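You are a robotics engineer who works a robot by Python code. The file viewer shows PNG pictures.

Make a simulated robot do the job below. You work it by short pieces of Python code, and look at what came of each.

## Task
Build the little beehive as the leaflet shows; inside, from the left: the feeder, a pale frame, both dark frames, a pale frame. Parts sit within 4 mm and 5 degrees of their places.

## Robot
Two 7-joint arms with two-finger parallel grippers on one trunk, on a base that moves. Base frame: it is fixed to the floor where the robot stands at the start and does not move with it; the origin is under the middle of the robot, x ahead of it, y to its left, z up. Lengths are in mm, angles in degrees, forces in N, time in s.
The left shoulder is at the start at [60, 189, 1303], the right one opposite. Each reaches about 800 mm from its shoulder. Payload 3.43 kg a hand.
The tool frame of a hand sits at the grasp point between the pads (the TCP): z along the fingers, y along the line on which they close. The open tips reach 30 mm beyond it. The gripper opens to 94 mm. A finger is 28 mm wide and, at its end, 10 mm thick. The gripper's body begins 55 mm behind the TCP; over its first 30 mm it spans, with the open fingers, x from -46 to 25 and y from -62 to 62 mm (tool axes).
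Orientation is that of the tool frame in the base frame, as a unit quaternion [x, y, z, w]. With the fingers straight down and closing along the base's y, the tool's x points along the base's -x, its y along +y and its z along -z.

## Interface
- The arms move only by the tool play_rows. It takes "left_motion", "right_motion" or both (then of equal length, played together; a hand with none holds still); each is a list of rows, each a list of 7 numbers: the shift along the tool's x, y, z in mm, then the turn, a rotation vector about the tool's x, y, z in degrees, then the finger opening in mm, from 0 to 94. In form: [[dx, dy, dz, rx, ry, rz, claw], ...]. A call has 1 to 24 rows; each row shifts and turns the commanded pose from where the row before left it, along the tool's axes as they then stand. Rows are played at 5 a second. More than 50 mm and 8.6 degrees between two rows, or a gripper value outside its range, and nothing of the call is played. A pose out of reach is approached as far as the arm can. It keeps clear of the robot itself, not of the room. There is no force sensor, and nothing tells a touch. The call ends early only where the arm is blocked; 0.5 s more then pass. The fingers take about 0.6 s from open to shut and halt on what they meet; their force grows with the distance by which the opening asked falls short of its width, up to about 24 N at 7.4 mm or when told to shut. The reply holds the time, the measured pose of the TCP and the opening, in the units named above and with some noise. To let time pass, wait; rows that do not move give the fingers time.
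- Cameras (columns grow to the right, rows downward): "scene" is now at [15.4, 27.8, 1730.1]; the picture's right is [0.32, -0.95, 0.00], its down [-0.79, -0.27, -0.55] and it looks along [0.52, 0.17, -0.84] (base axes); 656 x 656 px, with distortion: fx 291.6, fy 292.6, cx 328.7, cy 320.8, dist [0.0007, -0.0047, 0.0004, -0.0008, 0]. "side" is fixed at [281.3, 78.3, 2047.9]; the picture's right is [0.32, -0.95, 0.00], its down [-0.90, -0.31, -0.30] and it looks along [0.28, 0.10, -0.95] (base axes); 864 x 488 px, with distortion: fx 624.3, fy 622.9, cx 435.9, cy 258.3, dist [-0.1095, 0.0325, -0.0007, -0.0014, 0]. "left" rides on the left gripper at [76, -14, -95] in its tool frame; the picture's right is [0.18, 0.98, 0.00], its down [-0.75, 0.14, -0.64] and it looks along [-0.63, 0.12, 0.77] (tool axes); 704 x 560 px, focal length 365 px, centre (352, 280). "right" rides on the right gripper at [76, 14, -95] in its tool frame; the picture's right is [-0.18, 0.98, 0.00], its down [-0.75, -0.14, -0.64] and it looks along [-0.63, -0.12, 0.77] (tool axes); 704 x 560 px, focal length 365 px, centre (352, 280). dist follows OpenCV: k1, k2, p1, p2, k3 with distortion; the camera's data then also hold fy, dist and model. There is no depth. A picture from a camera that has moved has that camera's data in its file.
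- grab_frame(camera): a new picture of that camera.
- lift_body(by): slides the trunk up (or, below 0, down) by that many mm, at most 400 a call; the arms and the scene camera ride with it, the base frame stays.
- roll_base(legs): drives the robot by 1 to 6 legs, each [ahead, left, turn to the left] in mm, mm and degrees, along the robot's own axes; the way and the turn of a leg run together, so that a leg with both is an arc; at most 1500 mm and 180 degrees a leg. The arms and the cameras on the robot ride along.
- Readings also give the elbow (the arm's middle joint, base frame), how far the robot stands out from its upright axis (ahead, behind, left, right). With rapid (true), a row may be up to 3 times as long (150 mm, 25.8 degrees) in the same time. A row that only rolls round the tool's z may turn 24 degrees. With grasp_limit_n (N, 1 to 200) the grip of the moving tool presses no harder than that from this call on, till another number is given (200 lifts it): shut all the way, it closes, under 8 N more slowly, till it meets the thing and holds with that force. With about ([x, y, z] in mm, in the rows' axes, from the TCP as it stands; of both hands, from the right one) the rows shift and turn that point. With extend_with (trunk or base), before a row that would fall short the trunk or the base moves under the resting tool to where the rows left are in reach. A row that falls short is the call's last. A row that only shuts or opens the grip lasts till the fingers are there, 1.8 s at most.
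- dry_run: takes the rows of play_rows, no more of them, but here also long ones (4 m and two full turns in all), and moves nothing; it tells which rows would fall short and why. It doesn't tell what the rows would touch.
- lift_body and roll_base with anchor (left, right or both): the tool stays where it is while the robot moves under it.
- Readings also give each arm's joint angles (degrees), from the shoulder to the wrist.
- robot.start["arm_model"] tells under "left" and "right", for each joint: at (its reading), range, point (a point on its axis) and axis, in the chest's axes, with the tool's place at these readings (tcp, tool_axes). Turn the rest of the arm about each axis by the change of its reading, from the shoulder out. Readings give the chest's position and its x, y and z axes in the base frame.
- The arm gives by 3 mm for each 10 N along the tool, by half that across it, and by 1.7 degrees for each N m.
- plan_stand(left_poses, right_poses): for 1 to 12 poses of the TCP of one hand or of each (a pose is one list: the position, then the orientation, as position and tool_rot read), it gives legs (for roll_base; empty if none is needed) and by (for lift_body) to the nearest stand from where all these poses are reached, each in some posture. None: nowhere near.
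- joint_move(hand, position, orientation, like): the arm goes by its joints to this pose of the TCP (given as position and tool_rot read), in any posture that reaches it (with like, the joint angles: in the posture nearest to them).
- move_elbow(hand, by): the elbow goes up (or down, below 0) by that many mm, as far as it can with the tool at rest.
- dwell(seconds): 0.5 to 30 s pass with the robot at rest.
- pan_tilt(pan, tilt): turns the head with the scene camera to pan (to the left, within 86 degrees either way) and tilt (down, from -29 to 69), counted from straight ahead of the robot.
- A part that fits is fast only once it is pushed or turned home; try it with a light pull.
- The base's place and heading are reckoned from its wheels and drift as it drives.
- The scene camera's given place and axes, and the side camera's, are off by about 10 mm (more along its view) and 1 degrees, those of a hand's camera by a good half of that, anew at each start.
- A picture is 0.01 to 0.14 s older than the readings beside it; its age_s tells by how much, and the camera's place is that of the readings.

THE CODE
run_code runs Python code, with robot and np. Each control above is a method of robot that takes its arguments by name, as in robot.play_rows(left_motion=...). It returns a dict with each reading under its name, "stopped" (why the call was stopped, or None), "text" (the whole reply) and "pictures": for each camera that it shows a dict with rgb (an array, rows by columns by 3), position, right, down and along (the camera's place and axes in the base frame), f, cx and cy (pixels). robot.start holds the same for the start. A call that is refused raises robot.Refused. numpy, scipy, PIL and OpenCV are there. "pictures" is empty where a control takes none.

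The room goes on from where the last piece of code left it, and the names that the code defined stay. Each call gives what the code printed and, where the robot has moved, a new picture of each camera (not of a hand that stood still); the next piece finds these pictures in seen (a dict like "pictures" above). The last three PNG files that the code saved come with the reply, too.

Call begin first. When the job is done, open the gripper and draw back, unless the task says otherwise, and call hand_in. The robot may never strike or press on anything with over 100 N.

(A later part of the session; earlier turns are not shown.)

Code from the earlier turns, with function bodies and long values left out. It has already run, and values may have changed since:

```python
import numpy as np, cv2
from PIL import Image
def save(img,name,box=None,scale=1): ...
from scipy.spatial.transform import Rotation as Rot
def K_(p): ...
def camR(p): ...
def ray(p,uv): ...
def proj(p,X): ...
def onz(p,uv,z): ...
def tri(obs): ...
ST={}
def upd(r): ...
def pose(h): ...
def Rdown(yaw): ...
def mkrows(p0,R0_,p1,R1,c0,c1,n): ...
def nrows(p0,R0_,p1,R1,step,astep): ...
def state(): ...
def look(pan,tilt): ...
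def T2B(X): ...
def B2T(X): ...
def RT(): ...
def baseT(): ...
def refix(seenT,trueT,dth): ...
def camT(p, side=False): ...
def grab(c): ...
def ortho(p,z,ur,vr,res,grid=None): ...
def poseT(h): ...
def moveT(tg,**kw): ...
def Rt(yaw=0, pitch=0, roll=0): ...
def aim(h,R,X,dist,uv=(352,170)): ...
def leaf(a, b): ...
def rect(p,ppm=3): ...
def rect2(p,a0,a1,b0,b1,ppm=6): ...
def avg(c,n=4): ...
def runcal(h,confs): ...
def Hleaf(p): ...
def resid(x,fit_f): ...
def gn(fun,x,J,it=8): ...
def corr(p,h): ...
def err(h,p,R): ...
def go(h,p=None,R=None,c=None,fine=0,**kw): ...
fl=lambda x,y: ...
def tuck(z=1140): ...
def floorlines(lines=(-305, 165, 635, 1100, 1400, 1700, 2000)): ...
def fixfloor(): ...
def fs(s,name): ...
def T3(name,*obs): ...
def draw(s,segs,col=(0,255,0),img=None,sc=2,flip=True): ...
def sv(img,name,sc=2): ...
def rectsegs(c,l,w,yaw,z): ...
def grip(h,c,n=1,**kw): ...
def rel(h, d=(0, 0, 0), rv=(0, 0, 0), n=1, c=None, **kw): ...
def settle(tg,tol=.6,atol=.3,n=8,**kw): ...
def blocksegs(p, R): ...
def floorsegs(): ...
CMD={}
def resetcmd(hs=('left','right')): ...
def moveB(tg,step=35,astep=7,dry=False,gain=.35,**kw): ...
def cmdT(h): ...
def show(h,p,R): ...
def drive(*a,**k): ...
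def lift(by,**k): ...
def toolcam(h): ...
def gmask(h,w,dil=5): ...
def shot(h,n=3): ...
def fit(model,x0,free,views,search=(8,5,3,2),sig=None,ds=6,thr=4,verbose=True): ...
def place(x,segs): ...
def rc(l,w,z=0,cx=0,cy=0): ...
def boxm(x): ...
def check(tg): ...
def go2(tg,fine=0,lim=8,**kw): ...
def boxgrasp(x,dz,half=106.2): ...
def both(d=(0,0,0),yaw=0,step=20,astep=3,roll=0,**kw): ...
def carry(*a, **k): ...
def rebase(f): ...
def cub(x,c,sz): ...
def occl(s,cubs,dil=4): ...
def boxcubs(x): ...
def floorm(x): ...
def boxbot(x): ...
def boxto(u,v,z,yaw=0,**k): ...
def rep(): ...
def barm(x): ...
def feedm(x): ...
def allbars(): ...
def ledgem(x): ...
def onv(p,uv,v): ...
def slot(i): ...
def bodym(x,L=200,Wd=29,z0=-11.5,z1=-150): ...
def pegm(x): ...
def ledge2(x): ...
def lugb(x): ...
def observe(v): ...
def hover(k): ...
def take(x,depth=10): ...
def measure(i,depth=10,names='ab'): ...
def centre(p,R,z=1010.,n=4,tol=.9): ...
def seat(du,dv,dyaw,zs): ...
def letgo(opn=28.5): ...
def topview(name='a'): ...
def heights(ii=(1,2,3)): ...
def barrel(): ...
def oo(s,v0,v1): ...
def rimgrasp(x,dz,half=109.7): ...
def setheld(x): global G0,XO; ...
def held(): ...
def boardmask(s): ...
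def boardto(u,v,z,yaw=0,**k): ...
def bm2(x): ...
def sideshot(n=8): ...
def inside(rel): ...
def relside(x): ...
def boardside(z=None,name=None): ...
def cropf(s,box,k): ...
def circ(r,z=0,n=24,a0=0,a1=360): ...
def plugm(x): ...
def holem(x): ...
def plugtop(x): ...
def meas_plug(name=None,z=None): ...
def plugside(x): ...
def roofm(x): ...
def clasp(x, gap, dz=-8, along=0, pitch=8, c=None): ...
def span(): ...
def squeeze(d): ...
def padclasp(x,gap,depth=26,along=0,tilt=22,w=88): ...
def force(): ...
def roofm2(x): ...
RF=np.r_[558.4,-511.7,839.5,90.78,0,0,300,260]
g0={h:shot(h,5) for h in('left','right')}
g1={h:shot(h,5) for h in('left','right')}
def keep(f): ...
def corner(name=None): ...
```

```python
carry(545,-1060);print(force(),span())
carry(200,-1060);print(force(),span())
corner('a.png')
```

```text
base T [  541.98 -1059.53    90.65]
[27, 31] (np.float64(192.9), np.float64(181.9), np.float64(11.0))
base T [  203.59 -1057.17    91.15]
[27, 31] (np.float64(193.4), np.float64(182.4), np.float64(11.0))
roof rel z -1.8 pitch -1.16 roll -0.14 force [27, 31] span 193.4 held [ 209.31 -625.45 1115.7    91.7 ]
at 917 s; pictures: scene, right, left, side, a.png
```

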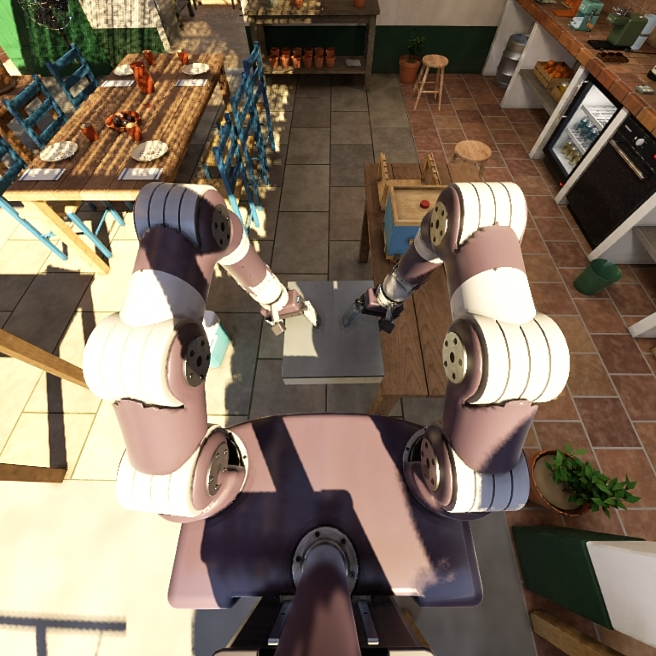

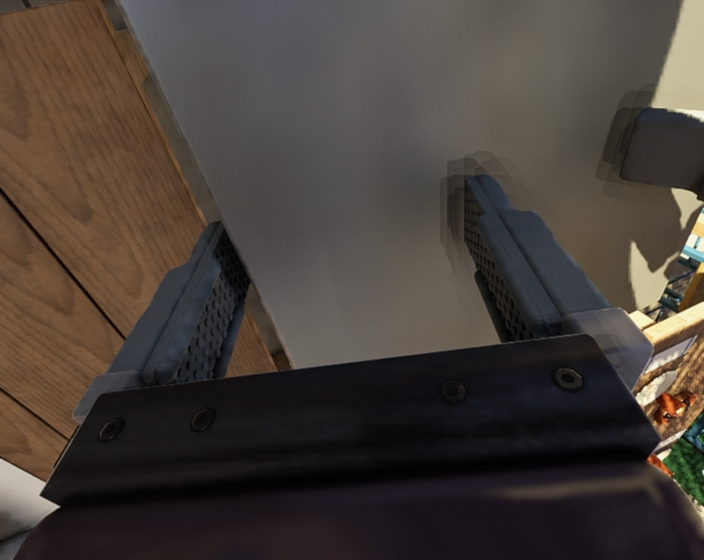

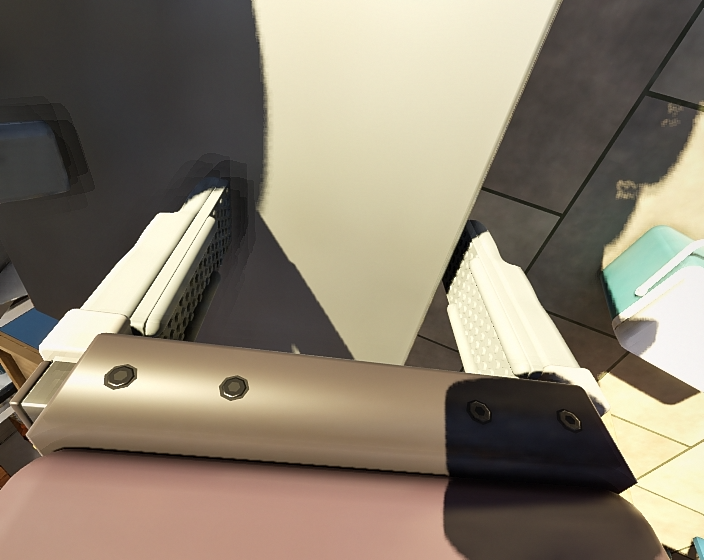

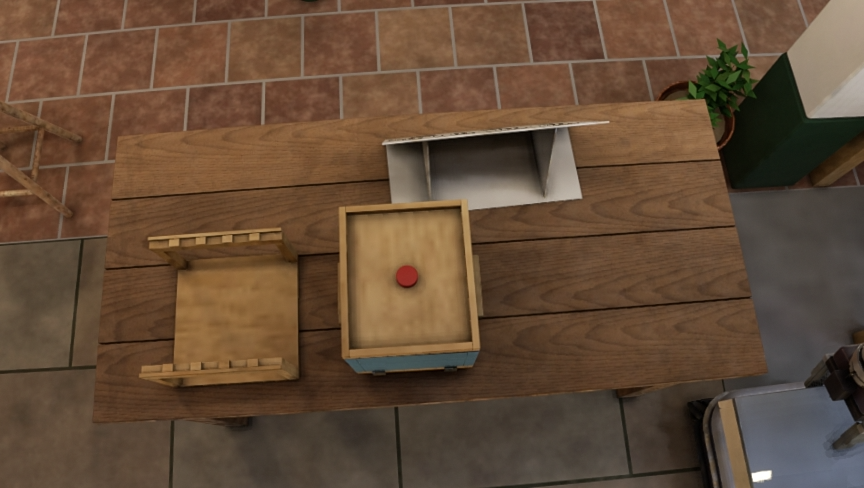

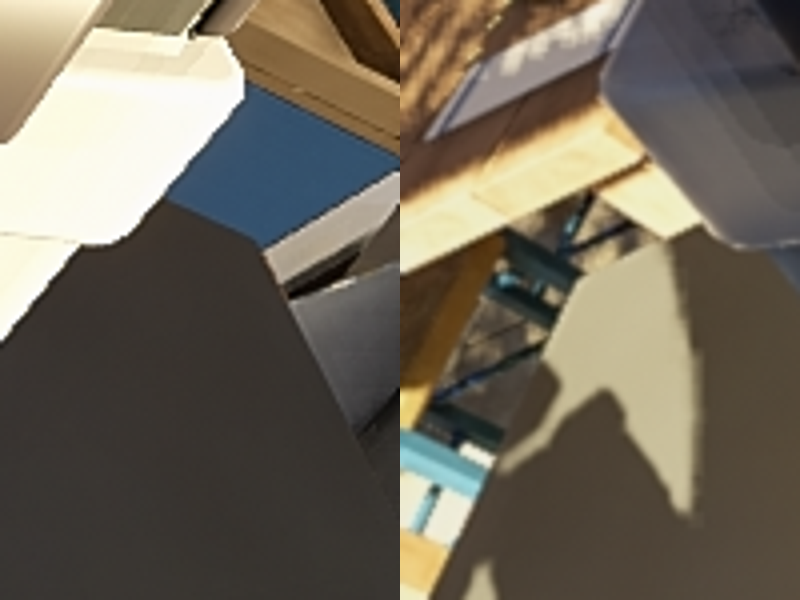

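```python
carry(10,-1060)
carry(10,-1060,0);print(force(),span())
carry(10,-380,0)
corner('a.png');state()
s=shot('scene',4);save(ortho(s,1017,(300,800),(-600,200),1,100),'b.png')
```

```text
base T [   10.13 -1059.99    91.15]
base T [    9.32 -1062.7      1.05]
[27, 31] (np.float64(193.8), np.float64(182.8), np.float64(11.0))
base T [   9.68 -390.87    0.55]
roof rel z -3.2 pitch -2.12 roll 0.46 force [1, 4] span 193.8 held [ 443.52 -396.46 1115.8     1.71]
left B [ 842.7 -144.6 1136.2] T [ 441.33 -300.05 1136.2 ] grip 86.1 j [-5.5, 36.3, 26.6, 98.2, 52.1, 26.0, -42.8]
right B [ 970.2 -290.6 1136.1] T [ 447.01 -493.8  1136.1 ] grip 86.6 j [-0.8, 34.9, 29.1, 96.3, 48.6, 27.9, -44.7]
base [567.1, -489.0, 40.0] T [   9.68 -390.87] out [489.0, 254.0, 261.0, 255.0] trunk [-976.0, 14.0] t 953.9
at 954 s; pictures: scene, right, left, side, a.png, b.png
```

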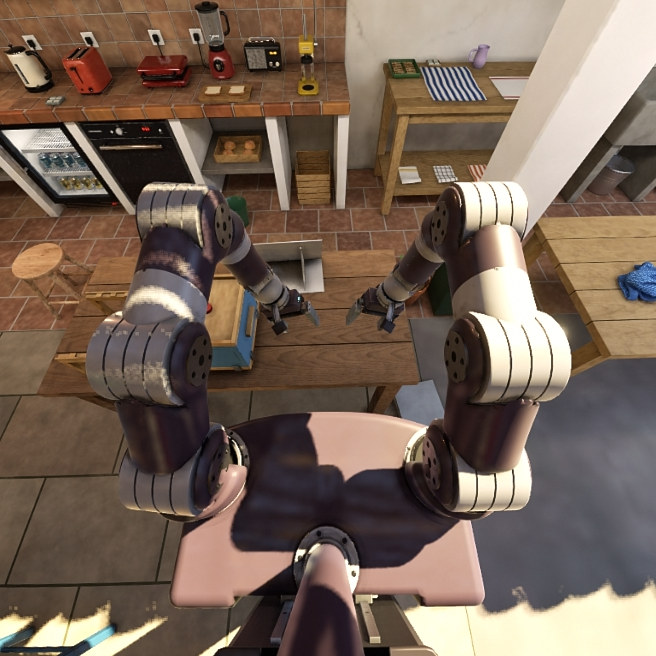

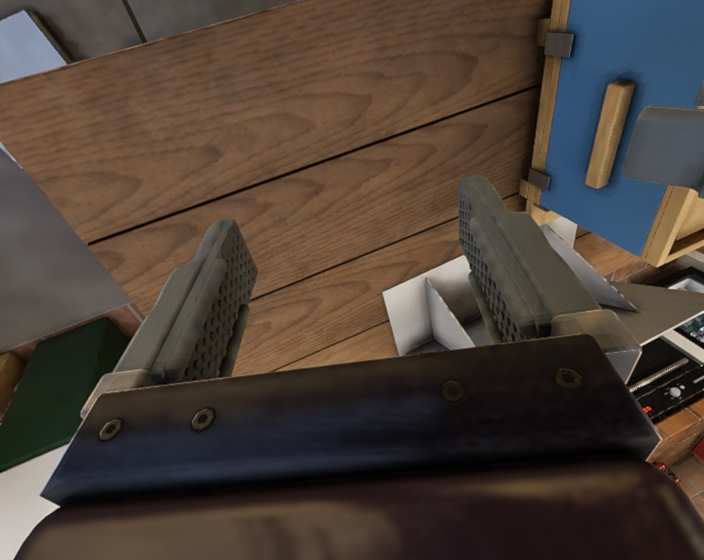

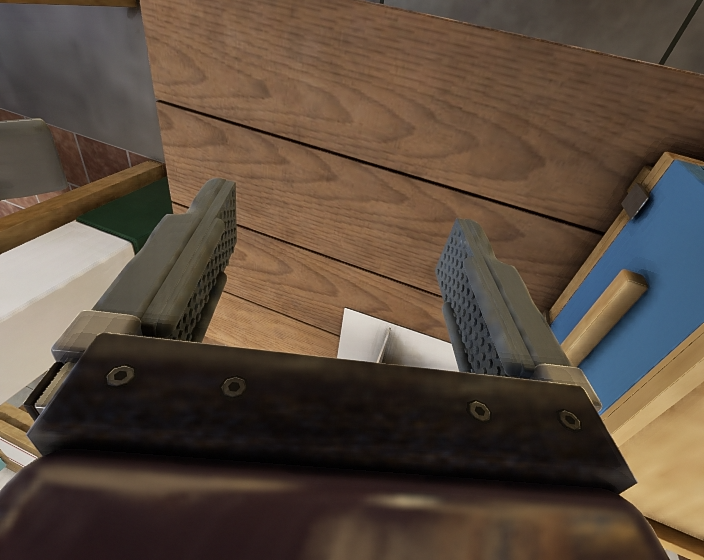

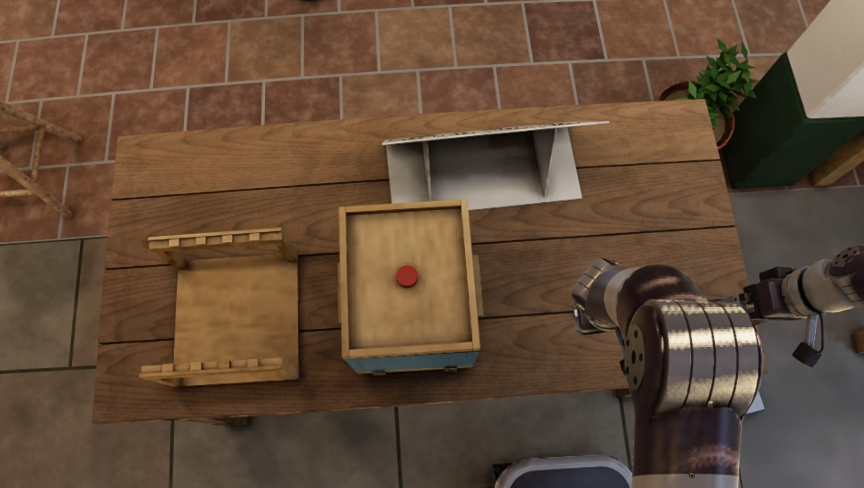

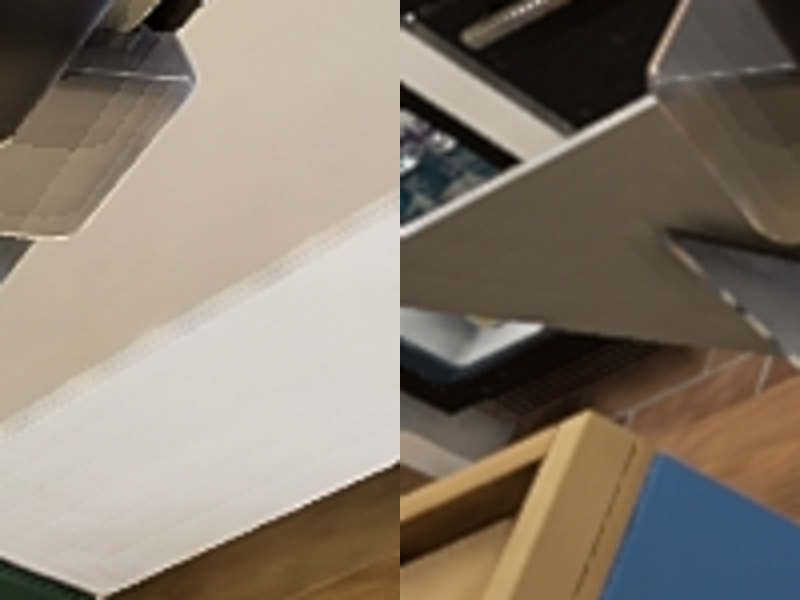

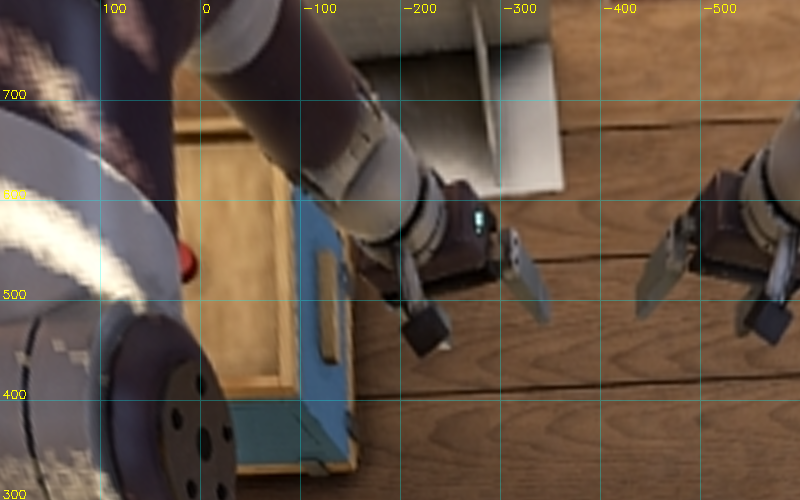

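```python
resetcmd()
print(baseT(), state())
```

```text
left B [ 842.7 -144.6 1136.2] T [ 441.33 -300.05 1136.2 ] grip 86.1 j [-5.5, 36.3, 26.6, 98.2, 52.1, 26.0, -42.8]
right B [ 970.2 -290.6 1136.1] T [ 447.01 -493.8  1136.1 ] grip 86.6 j [-0.8, 34.9, 29.1, 96.3, 48.6, 27.9, -44.7]
base [567.1, -489.0, 40.0] T [   9.68 -390.87] out [489.0, 254.0, 261.0, 255.0] trunk [-976.0, 14.0] t 953.9
[   9.68 -390.87    0.55] None
at 954 s; pictures: none, as the robot has not moved
```

```python
s=look(-35,65)
s=shot('scene',3)
fs(s,'a.png')
sd=shot('side',3); fs(sd,'b.png')
```

```text
at 955 s; pictures: scene, side, a.png, b.png
```

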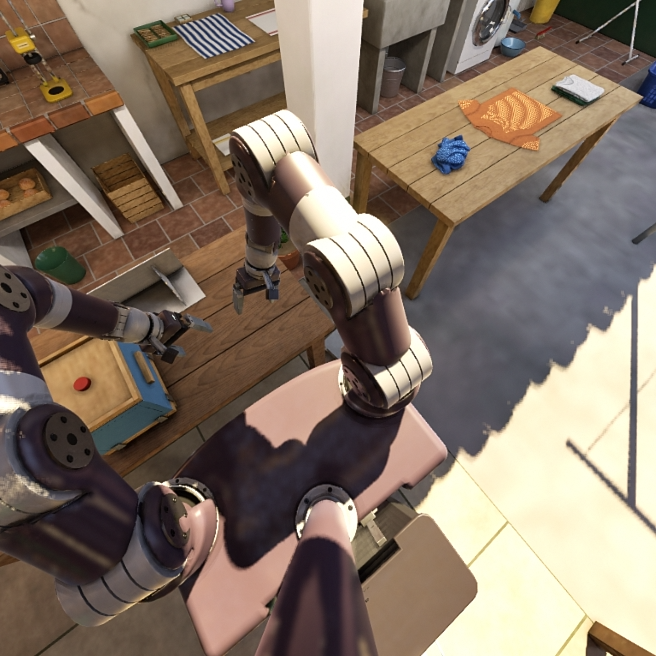

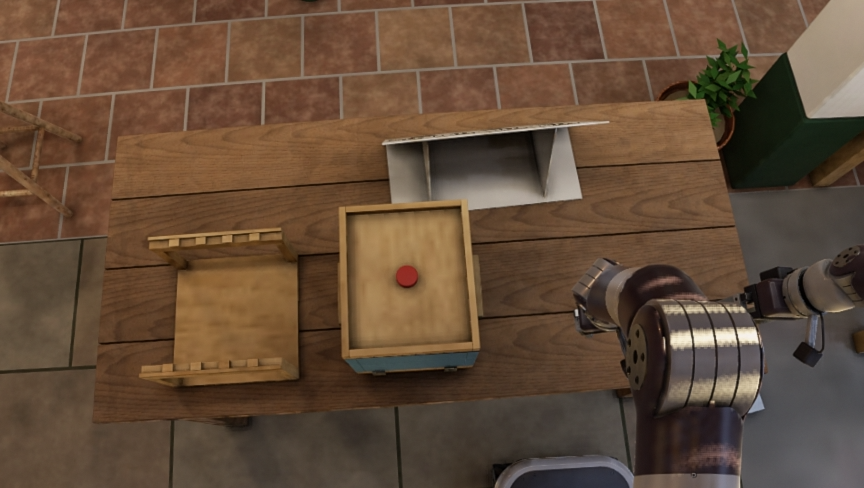

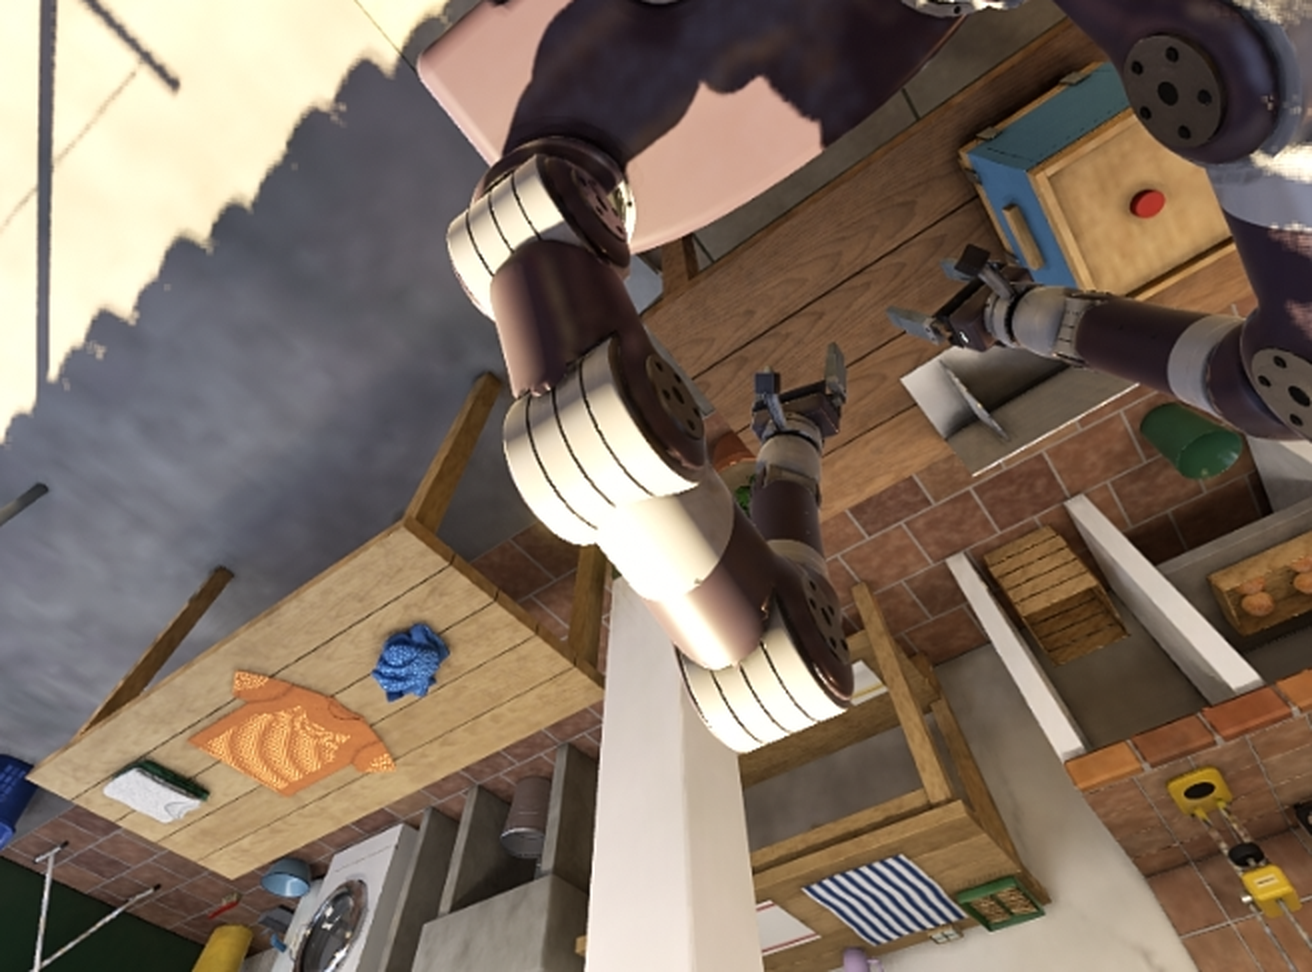

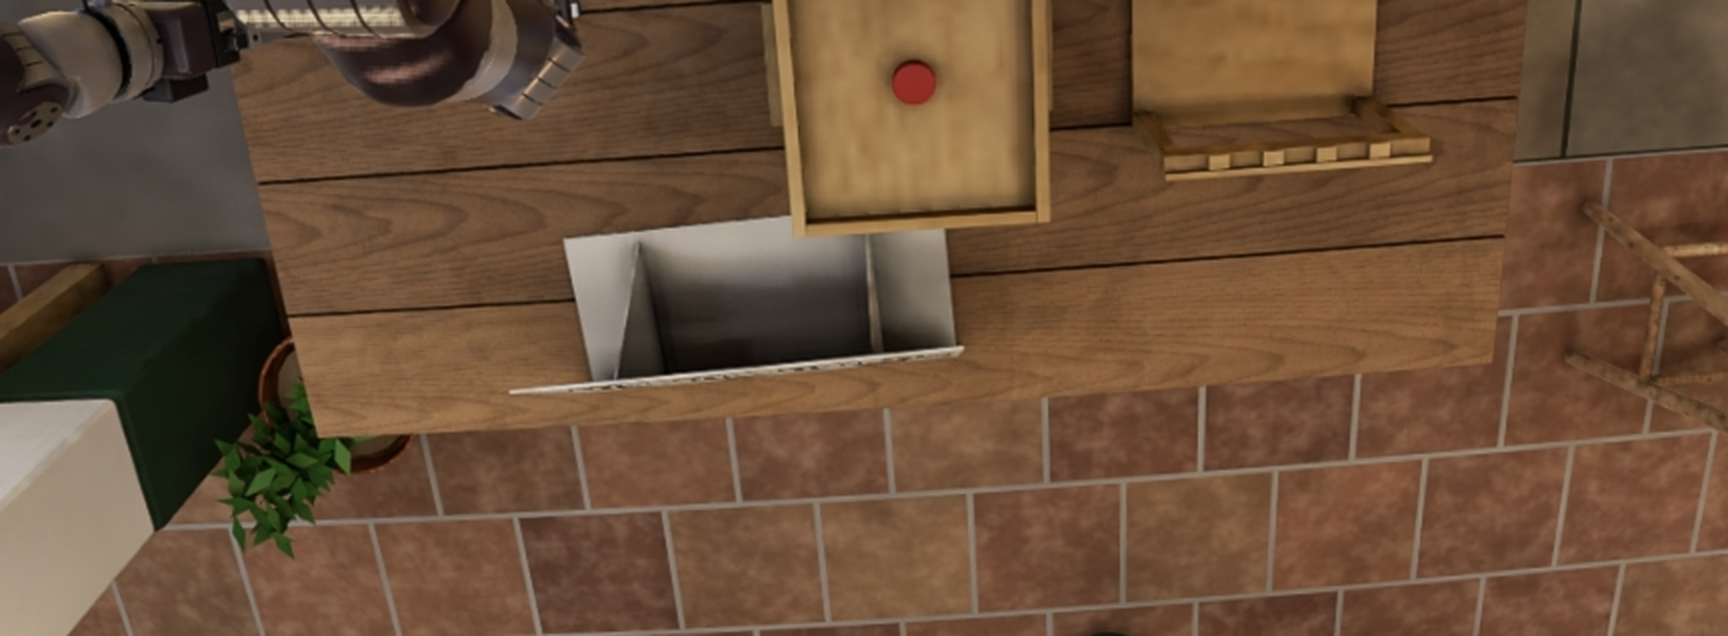

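```python
print(onz(sd,(764,408),63), onz(sd,(758,394),63))
tuck(1140)
drive(10,-1000,0)
look(0,62)
s=shot('scene',3); save(s['rgb'],'a.png',None,1.6)
state()
```

```text
[  340.02 -1096.24    63.  ] [  385.92 -1084.98    63.  ]
base T [  17.89 -988.55    0.45]
left B [1061.5 -623.9 1137.6] T [ 305.73 -809.18 1137.6 ] grip 86.1 j [-3.1, 16.6, 40.5, 123.0, 48.1, -0.2, -45.0]
right B [1293.7 -899.9 1140.6] T [  309.66 -1169.84  1140.6 ] grip 86.6 j [-1.0, 16.1, 40.1, 123.7, 44.0, 0.2, -43.0]
base [953.2, -945.3, 39.9] T [  17.89 -988.55] out [346.0, 254.0, 264.0, 256.0] trunk [-976.0, 14.0] t 963.1
at 963 s; pictures: scene, right, left, side, a.png
```

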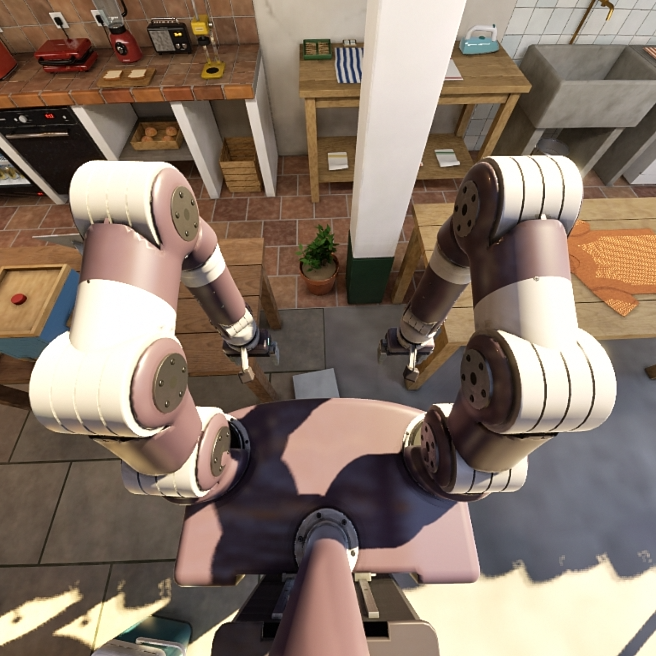

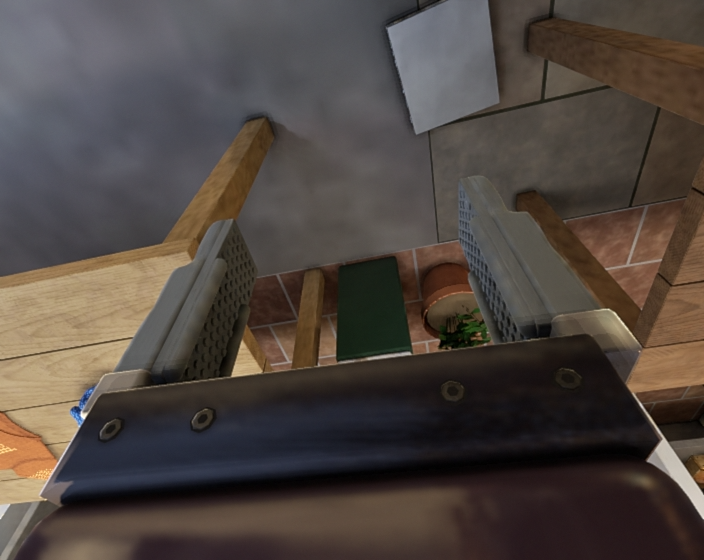

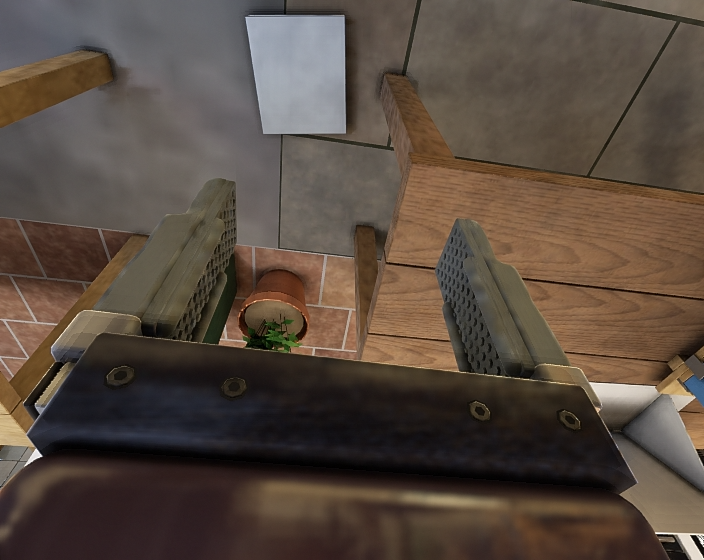

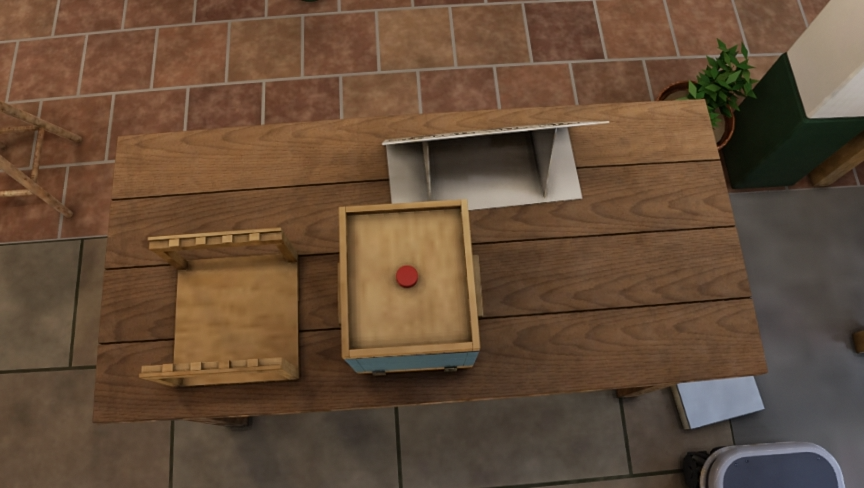

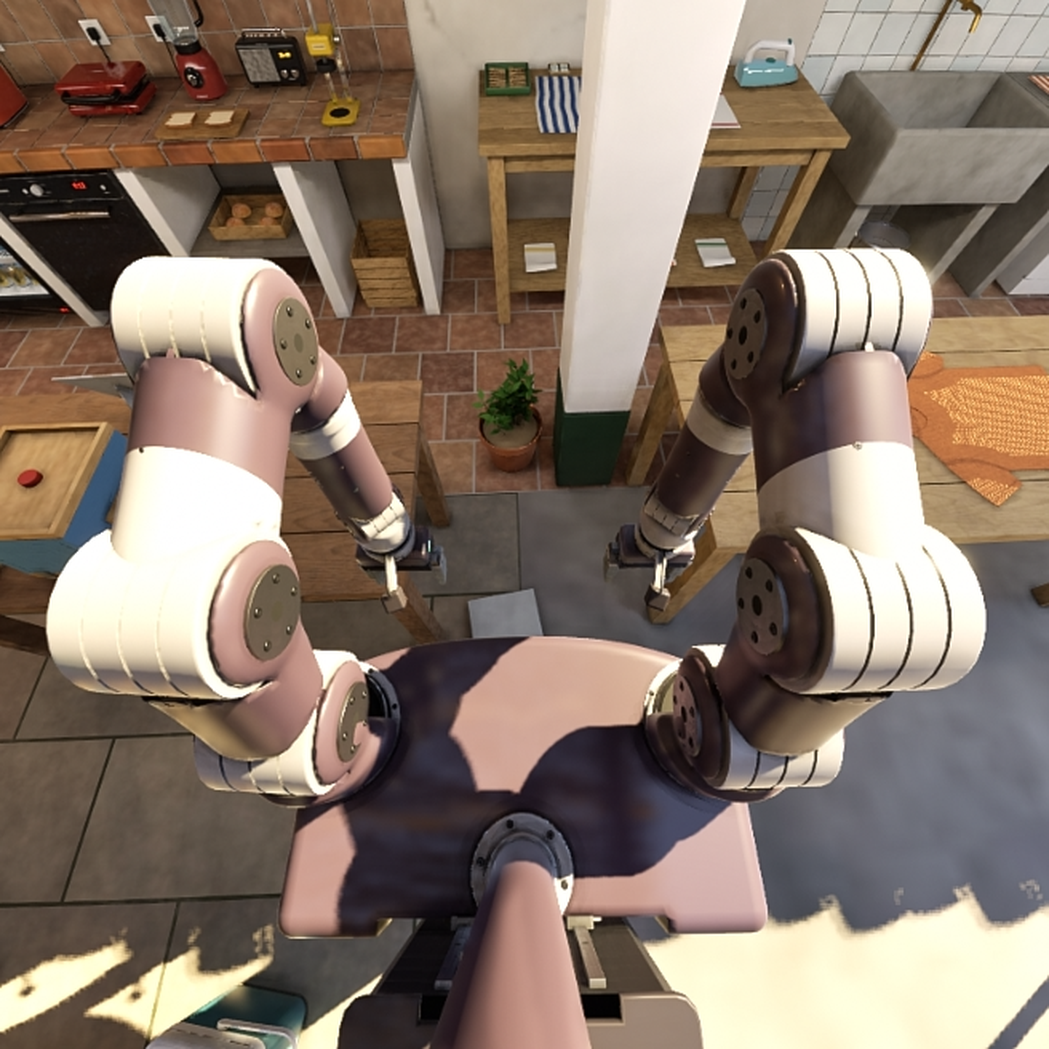

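```python
sl=shot('left',3);sr=shot('right',3)
for uv in [(246,15),(345,15),(346,133),(263,134)]: print('L',onz(sl,uv,63))
for uv in [(386,27),(416,135),(499,102)]: print('R',onz(sr,uv,63))
print('legs', [onz(sl,uv,0) for uv in [(383,76),(404,76),(106,52),(113,82)]], [onz(sr,uv,0) for uv in [(528,25),(527,52),(552,19),(247,121),(266,117),(274,138)]])
o=ortho(sl,63,(100,900),(-1600,-500),1,100)
save(o,'a.png')
print(ST.keys())
```

```text
L [  350.64 -1068.57    63.  ]
L [ 300.91 -815.51   63.  ]
L [ 594.99 -758.12   63.  ]
L [  647.63 -1012.78    63.  ]
R [  350.65 -1077.3     63.  ]
R [  646.97 -1016.28    63.  ]
R [ 593.72 -765.54   63.  ]
legs [array([ 429.22, -675.99,    0.  ]), array([ 417.07, -613.86,    0.  ]), array([  523.2 , -1477.07,     0.  ]), array([  601.67, -1473.95,     0.  ])] [array([ 421.83, -680.64,    0.  ]), array([ 488.57, -674.99,    0.  ]), array([ 419.23, -616.6 ,    0.  ]), array([  528.46, -1545.15,     0.  ]), array([  527.47, -1480.74,     0.  ]), array([  595.78, -1475.91,     0.  ])]
dict_keys(['stopped', 'time_s', 'left_position', 'left_tool_rot', 'left_grip_width', 'left_joint angles', 'left_elbow', 'right_position', 'right_tool_rot', 'right_grip_width', 'right_joint angles', 'right_elbow', 'trunk travel left (down, up)', 'robot x, y, heading', 'stands out', 'chest position', 'chest axes', 'head pan, tilt', "left joints allow a turn about the tool's z of", "right joints allow a turn about the tool's z of", 'taken', 'left hand out of reach, approached as far as the arm can', 'right hand out of reach, approached as far as the arm can'])
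at 963 s; pictures: a.png
```

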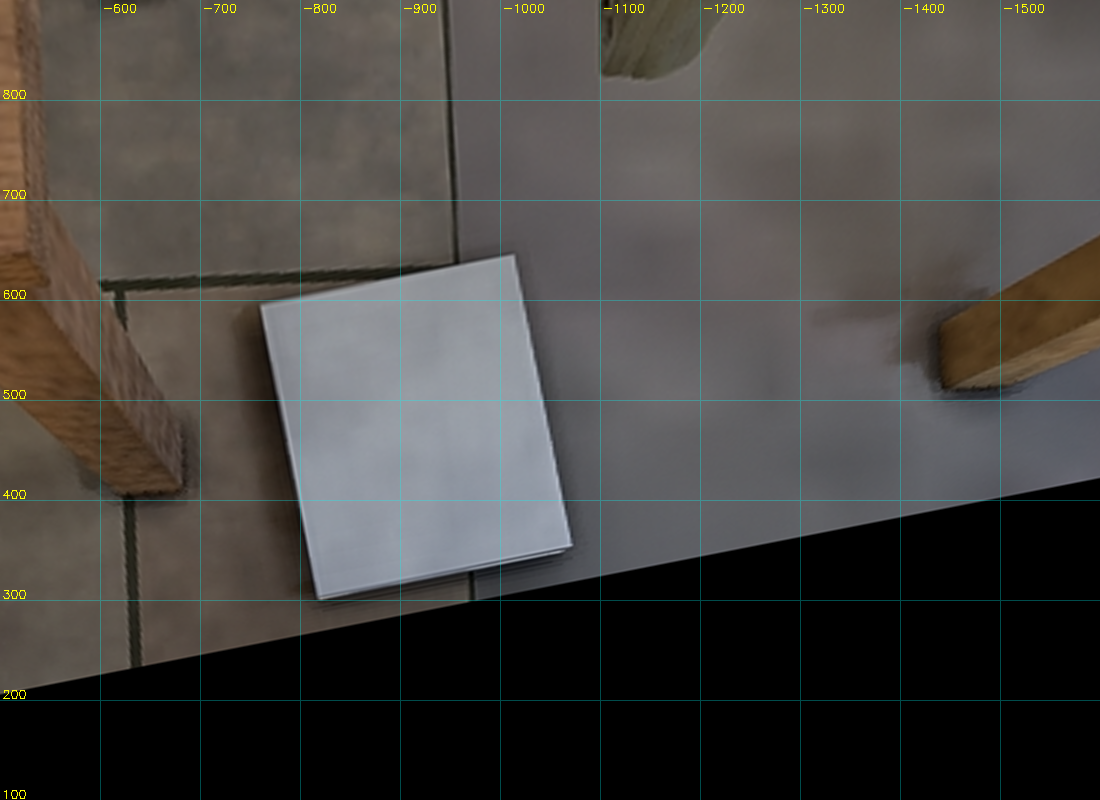

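```python
RFL=fit(roofm,[473,-916,63,11.2,0,0,300,260],[0,1,3],[sl,sr],search=(5,3,2))
drive(0,-1030,0)
b=baseT()
go2({'left':([b[0]+420,b[1]+120,1180],Rt(0),None),'right':([b[0]+400,b[1]-180,1180],Rt(0),None)})
state()
lift(-400)
state()
print(ST['left_elbow'],B2T(np.array(ST['left_elbow'])),B2T(np.array(ST['right_elbow'])),ST["left joints allow a turn about the tool's z of"])
```

```text
fit [ 473.21 -917.24   63.     11.19    0.      0.    300.    260.  ] n 343 inl 304 med 0.5
base T [   -0.97 -1030.66     0.25]
left B [1214.4 -630.4 1180.1] T [ 419.67 -911.35 1180.1 ] grip 86.1 j [-11.2, 32.7, 16.6, 107.5, 0.2, 22.8, 10.6]
right B [1389.8 -876.8 1178.9] T [  398.55 -1213.07  1178.9 ] grip 86.6 j [-0.6, 23.0, 29.8, 105.9, 0.4, 21.2, 0.3]
base [965.4, -989.8, 39.7] T [   -0.97 -1030.66] out [470.0, 247.0, 266.0, 255.0] trunk [-976.0, 14.0] t 968.8
left B [1214.8 -630.8  780.1] T [ 419.72 -911.92  780.1 ] grip 86.1 j [-11.3, 32.7, 17.2, 106.9, 0.2, 22.8, 10.7]
right B [1389.7 -876.   779.2] T [  398.98 -1212.39   779.2 ] grip 86.6 j [-0.7, 23.0, 30.3, 105.5, 0.4, 21.1, 0.3]
base [965.4, -989.8, 39.7] T [   -0.97 -1030.66] out [470.0, 247.0, 266.0, 255.0] trunk [-582.0, 408.0] t 974.4
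[1090.6, -697.6, 1222.6] [ 281.38 -884.58 1222.6 ] [  267.22 -1214.82  1223.1 ] [180.0, -160.0]
at 974 s; pictures: scene, right, left, side
```

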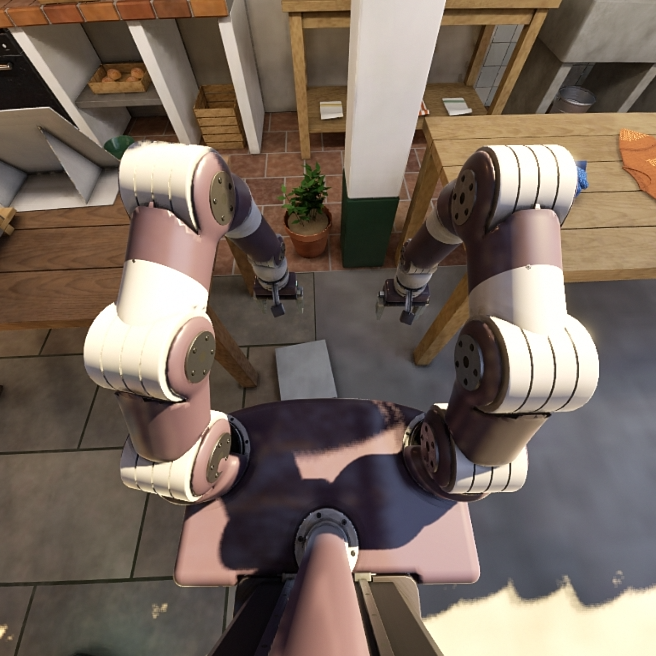

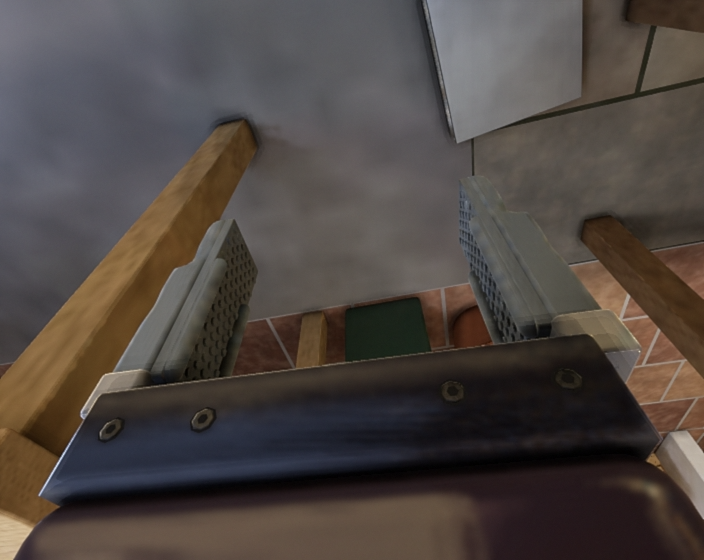

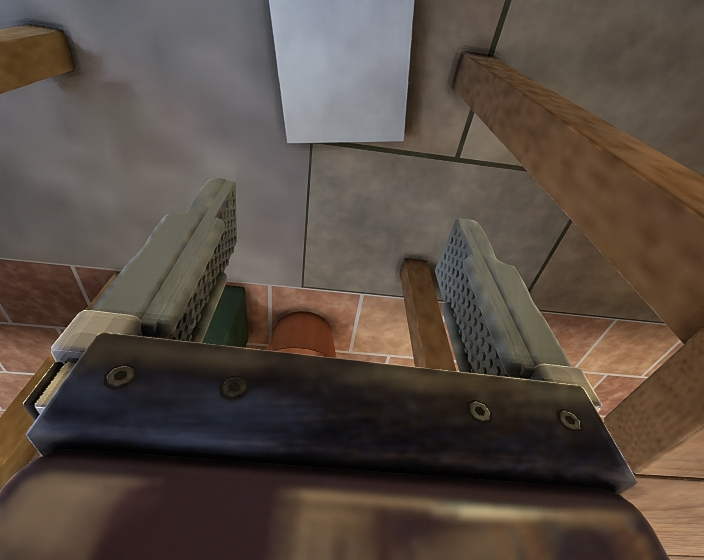

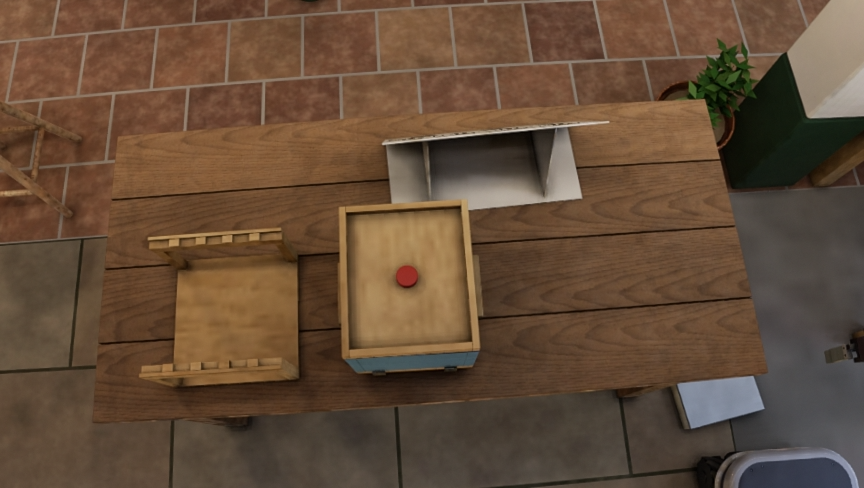

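```python
lift(-400)
sl=shot('left',3);sr=shot('right',3)
state()
o=ortho(sl,63,(200,900),(-1300,-500),1,100)
save(o,'a.png')
RFL=fit(roofm,RFL,[0,1,3],[sl,sr],search=(12,8,5,3,2))
sv(draw(sl,roofm(RFL)),'b.png')
```

```text
left B [1214. -631.  380.] T [ 418.98 -911.56  380.  ] grip 86.1 j [-11.2, 32.4, 17.7, 106.6, 0.2, 22.9, 10.7]
right B [1390.7 -876.8  380.7] T [  399.24 -1213.64   380.7 ] grip 86.6 j [-0.6, 22.8, 30.7, 105.0, 0.4, 21.4, 0.2]
base [965.4, -989.8, 39.7] T [   -0.97 -1030.66] out [469.0, 247.0, 266.0, 255.0] trunk [-182.0, 808.0] t 980.2
fit [ 472.43 -915.99   63.     11.24    0.      0.    300.    260.  ] n 141 inl 139 med 0.24
at 980 s; pictures: scene, right, left, side, a.png, b.png
```

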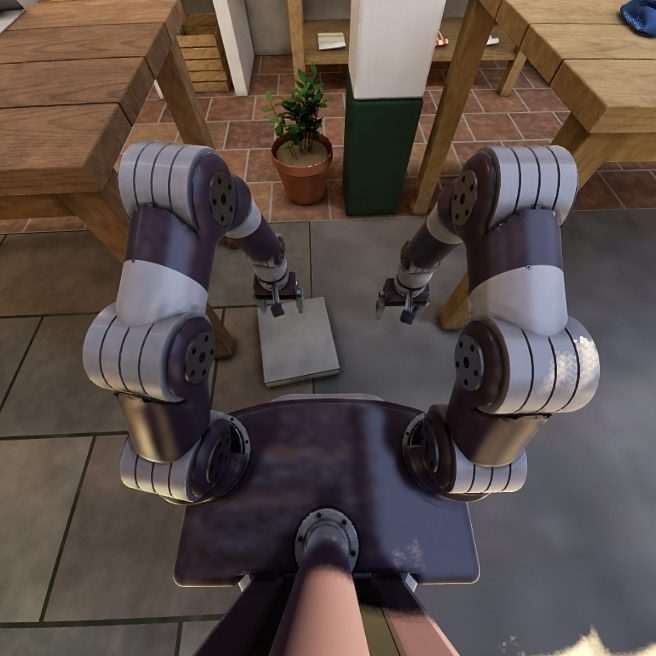

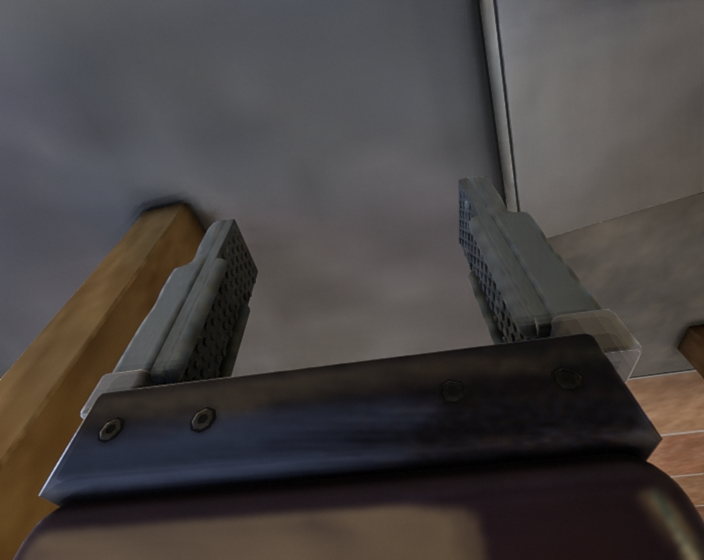

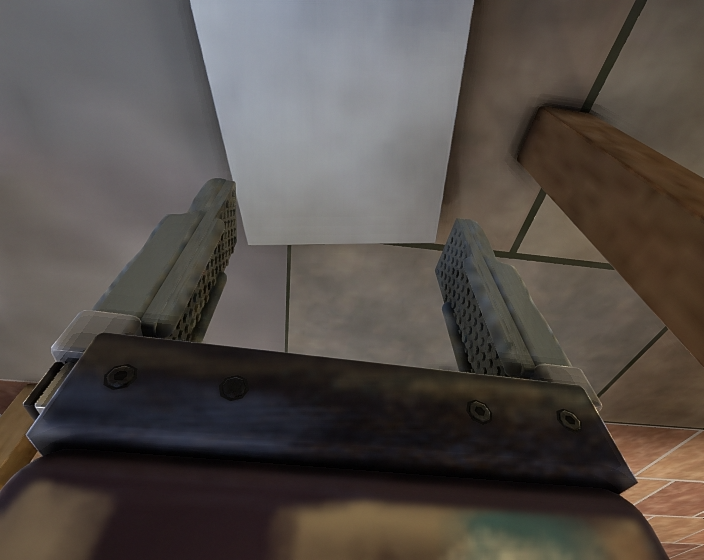

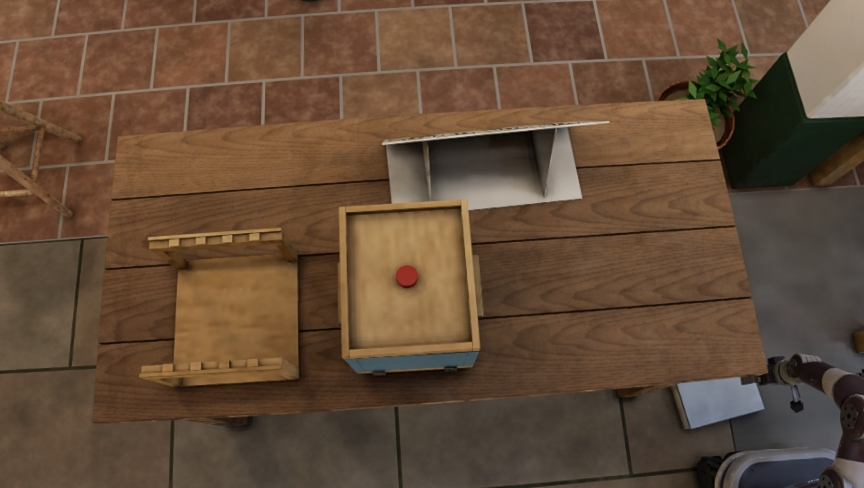

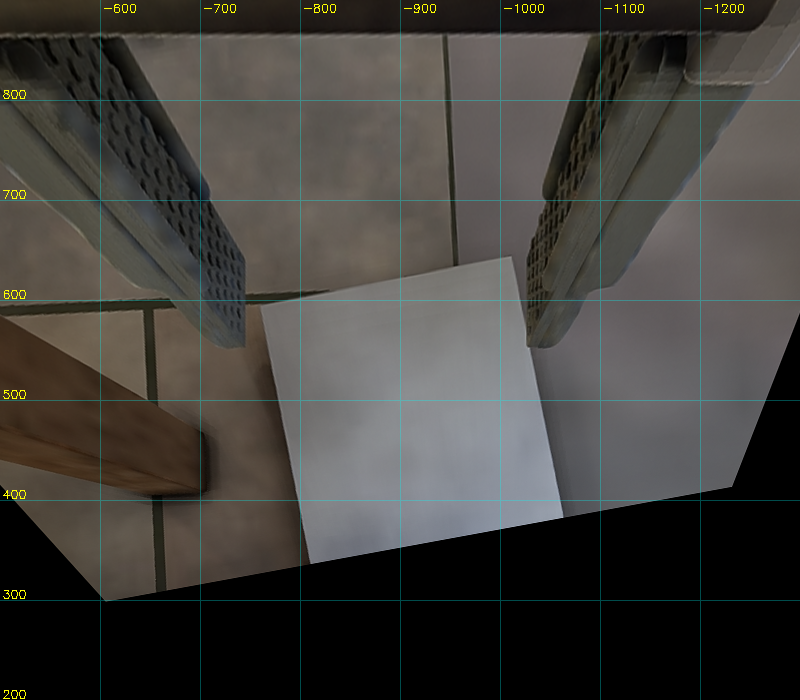

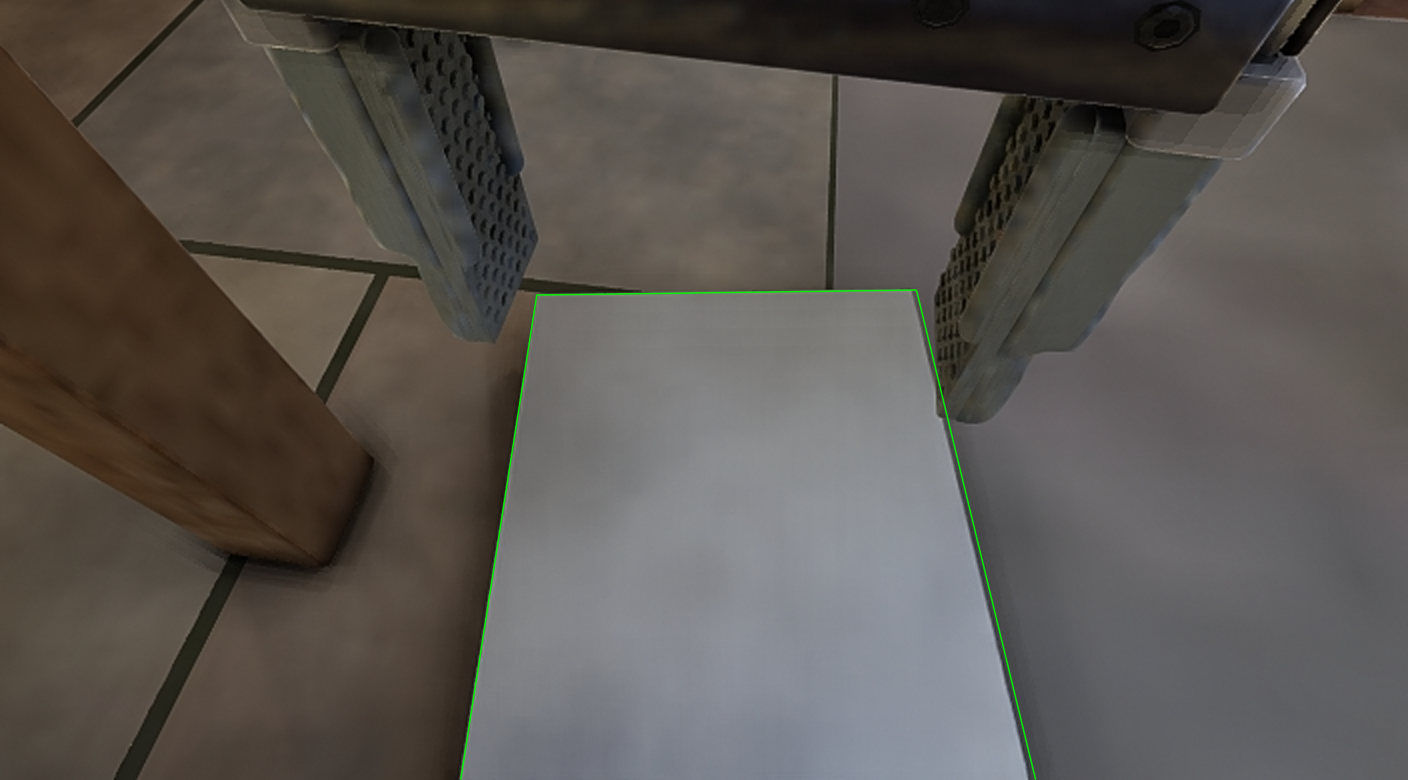

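```python
print(onz(sl,(541,108),0),onz(sl,(518,160),0))
lift(-170)
def pushpose(x,gap,z,pitch=8):
    Rz=Rot.from_euler('z',x[3],degrees=True)
    return x[:3]*[1,1,0]+Rz.apply([0,130+14+gap,0])+[0,0,z], Rt(x[3]+90,pitch)
p,R=pushpose(RFL,-40,190)
go('left',p,R,86)
p,R=pushpose(RFL,10,125)
go('left',p,R,86,step=15)
state(); print(B2T(np.array(ST['left_elbow'])))
```

```text
[ 420.7  -670.46    0.  ] [ 486.52 -667.77    0.  ]
left B [1137.7 -504.2  125.6] T [ 440.63 -765.17  125.6 ] grip 86.1 j [6.5, 44.6, 25.9, 90.4, -22.9, 21.1, 116.2]
right B [1392.3 -876.   208.5] T [  400.99 -1214.04   208.5 ] grip 86.6 j [-0.5, 22.7, 31.1, 104.7, 0.4, 21.4, 0.2]
base [965.4, -989.8, 39.7] T [   -0.97 -1030.66] out [508.0, 247.0, 301.0, 255.0] trunk [-12.0, 978.0] t 988.6
[ 326.37 -811.01  574.1 ]
at 989 s; pictures: scene, right, left, side
```

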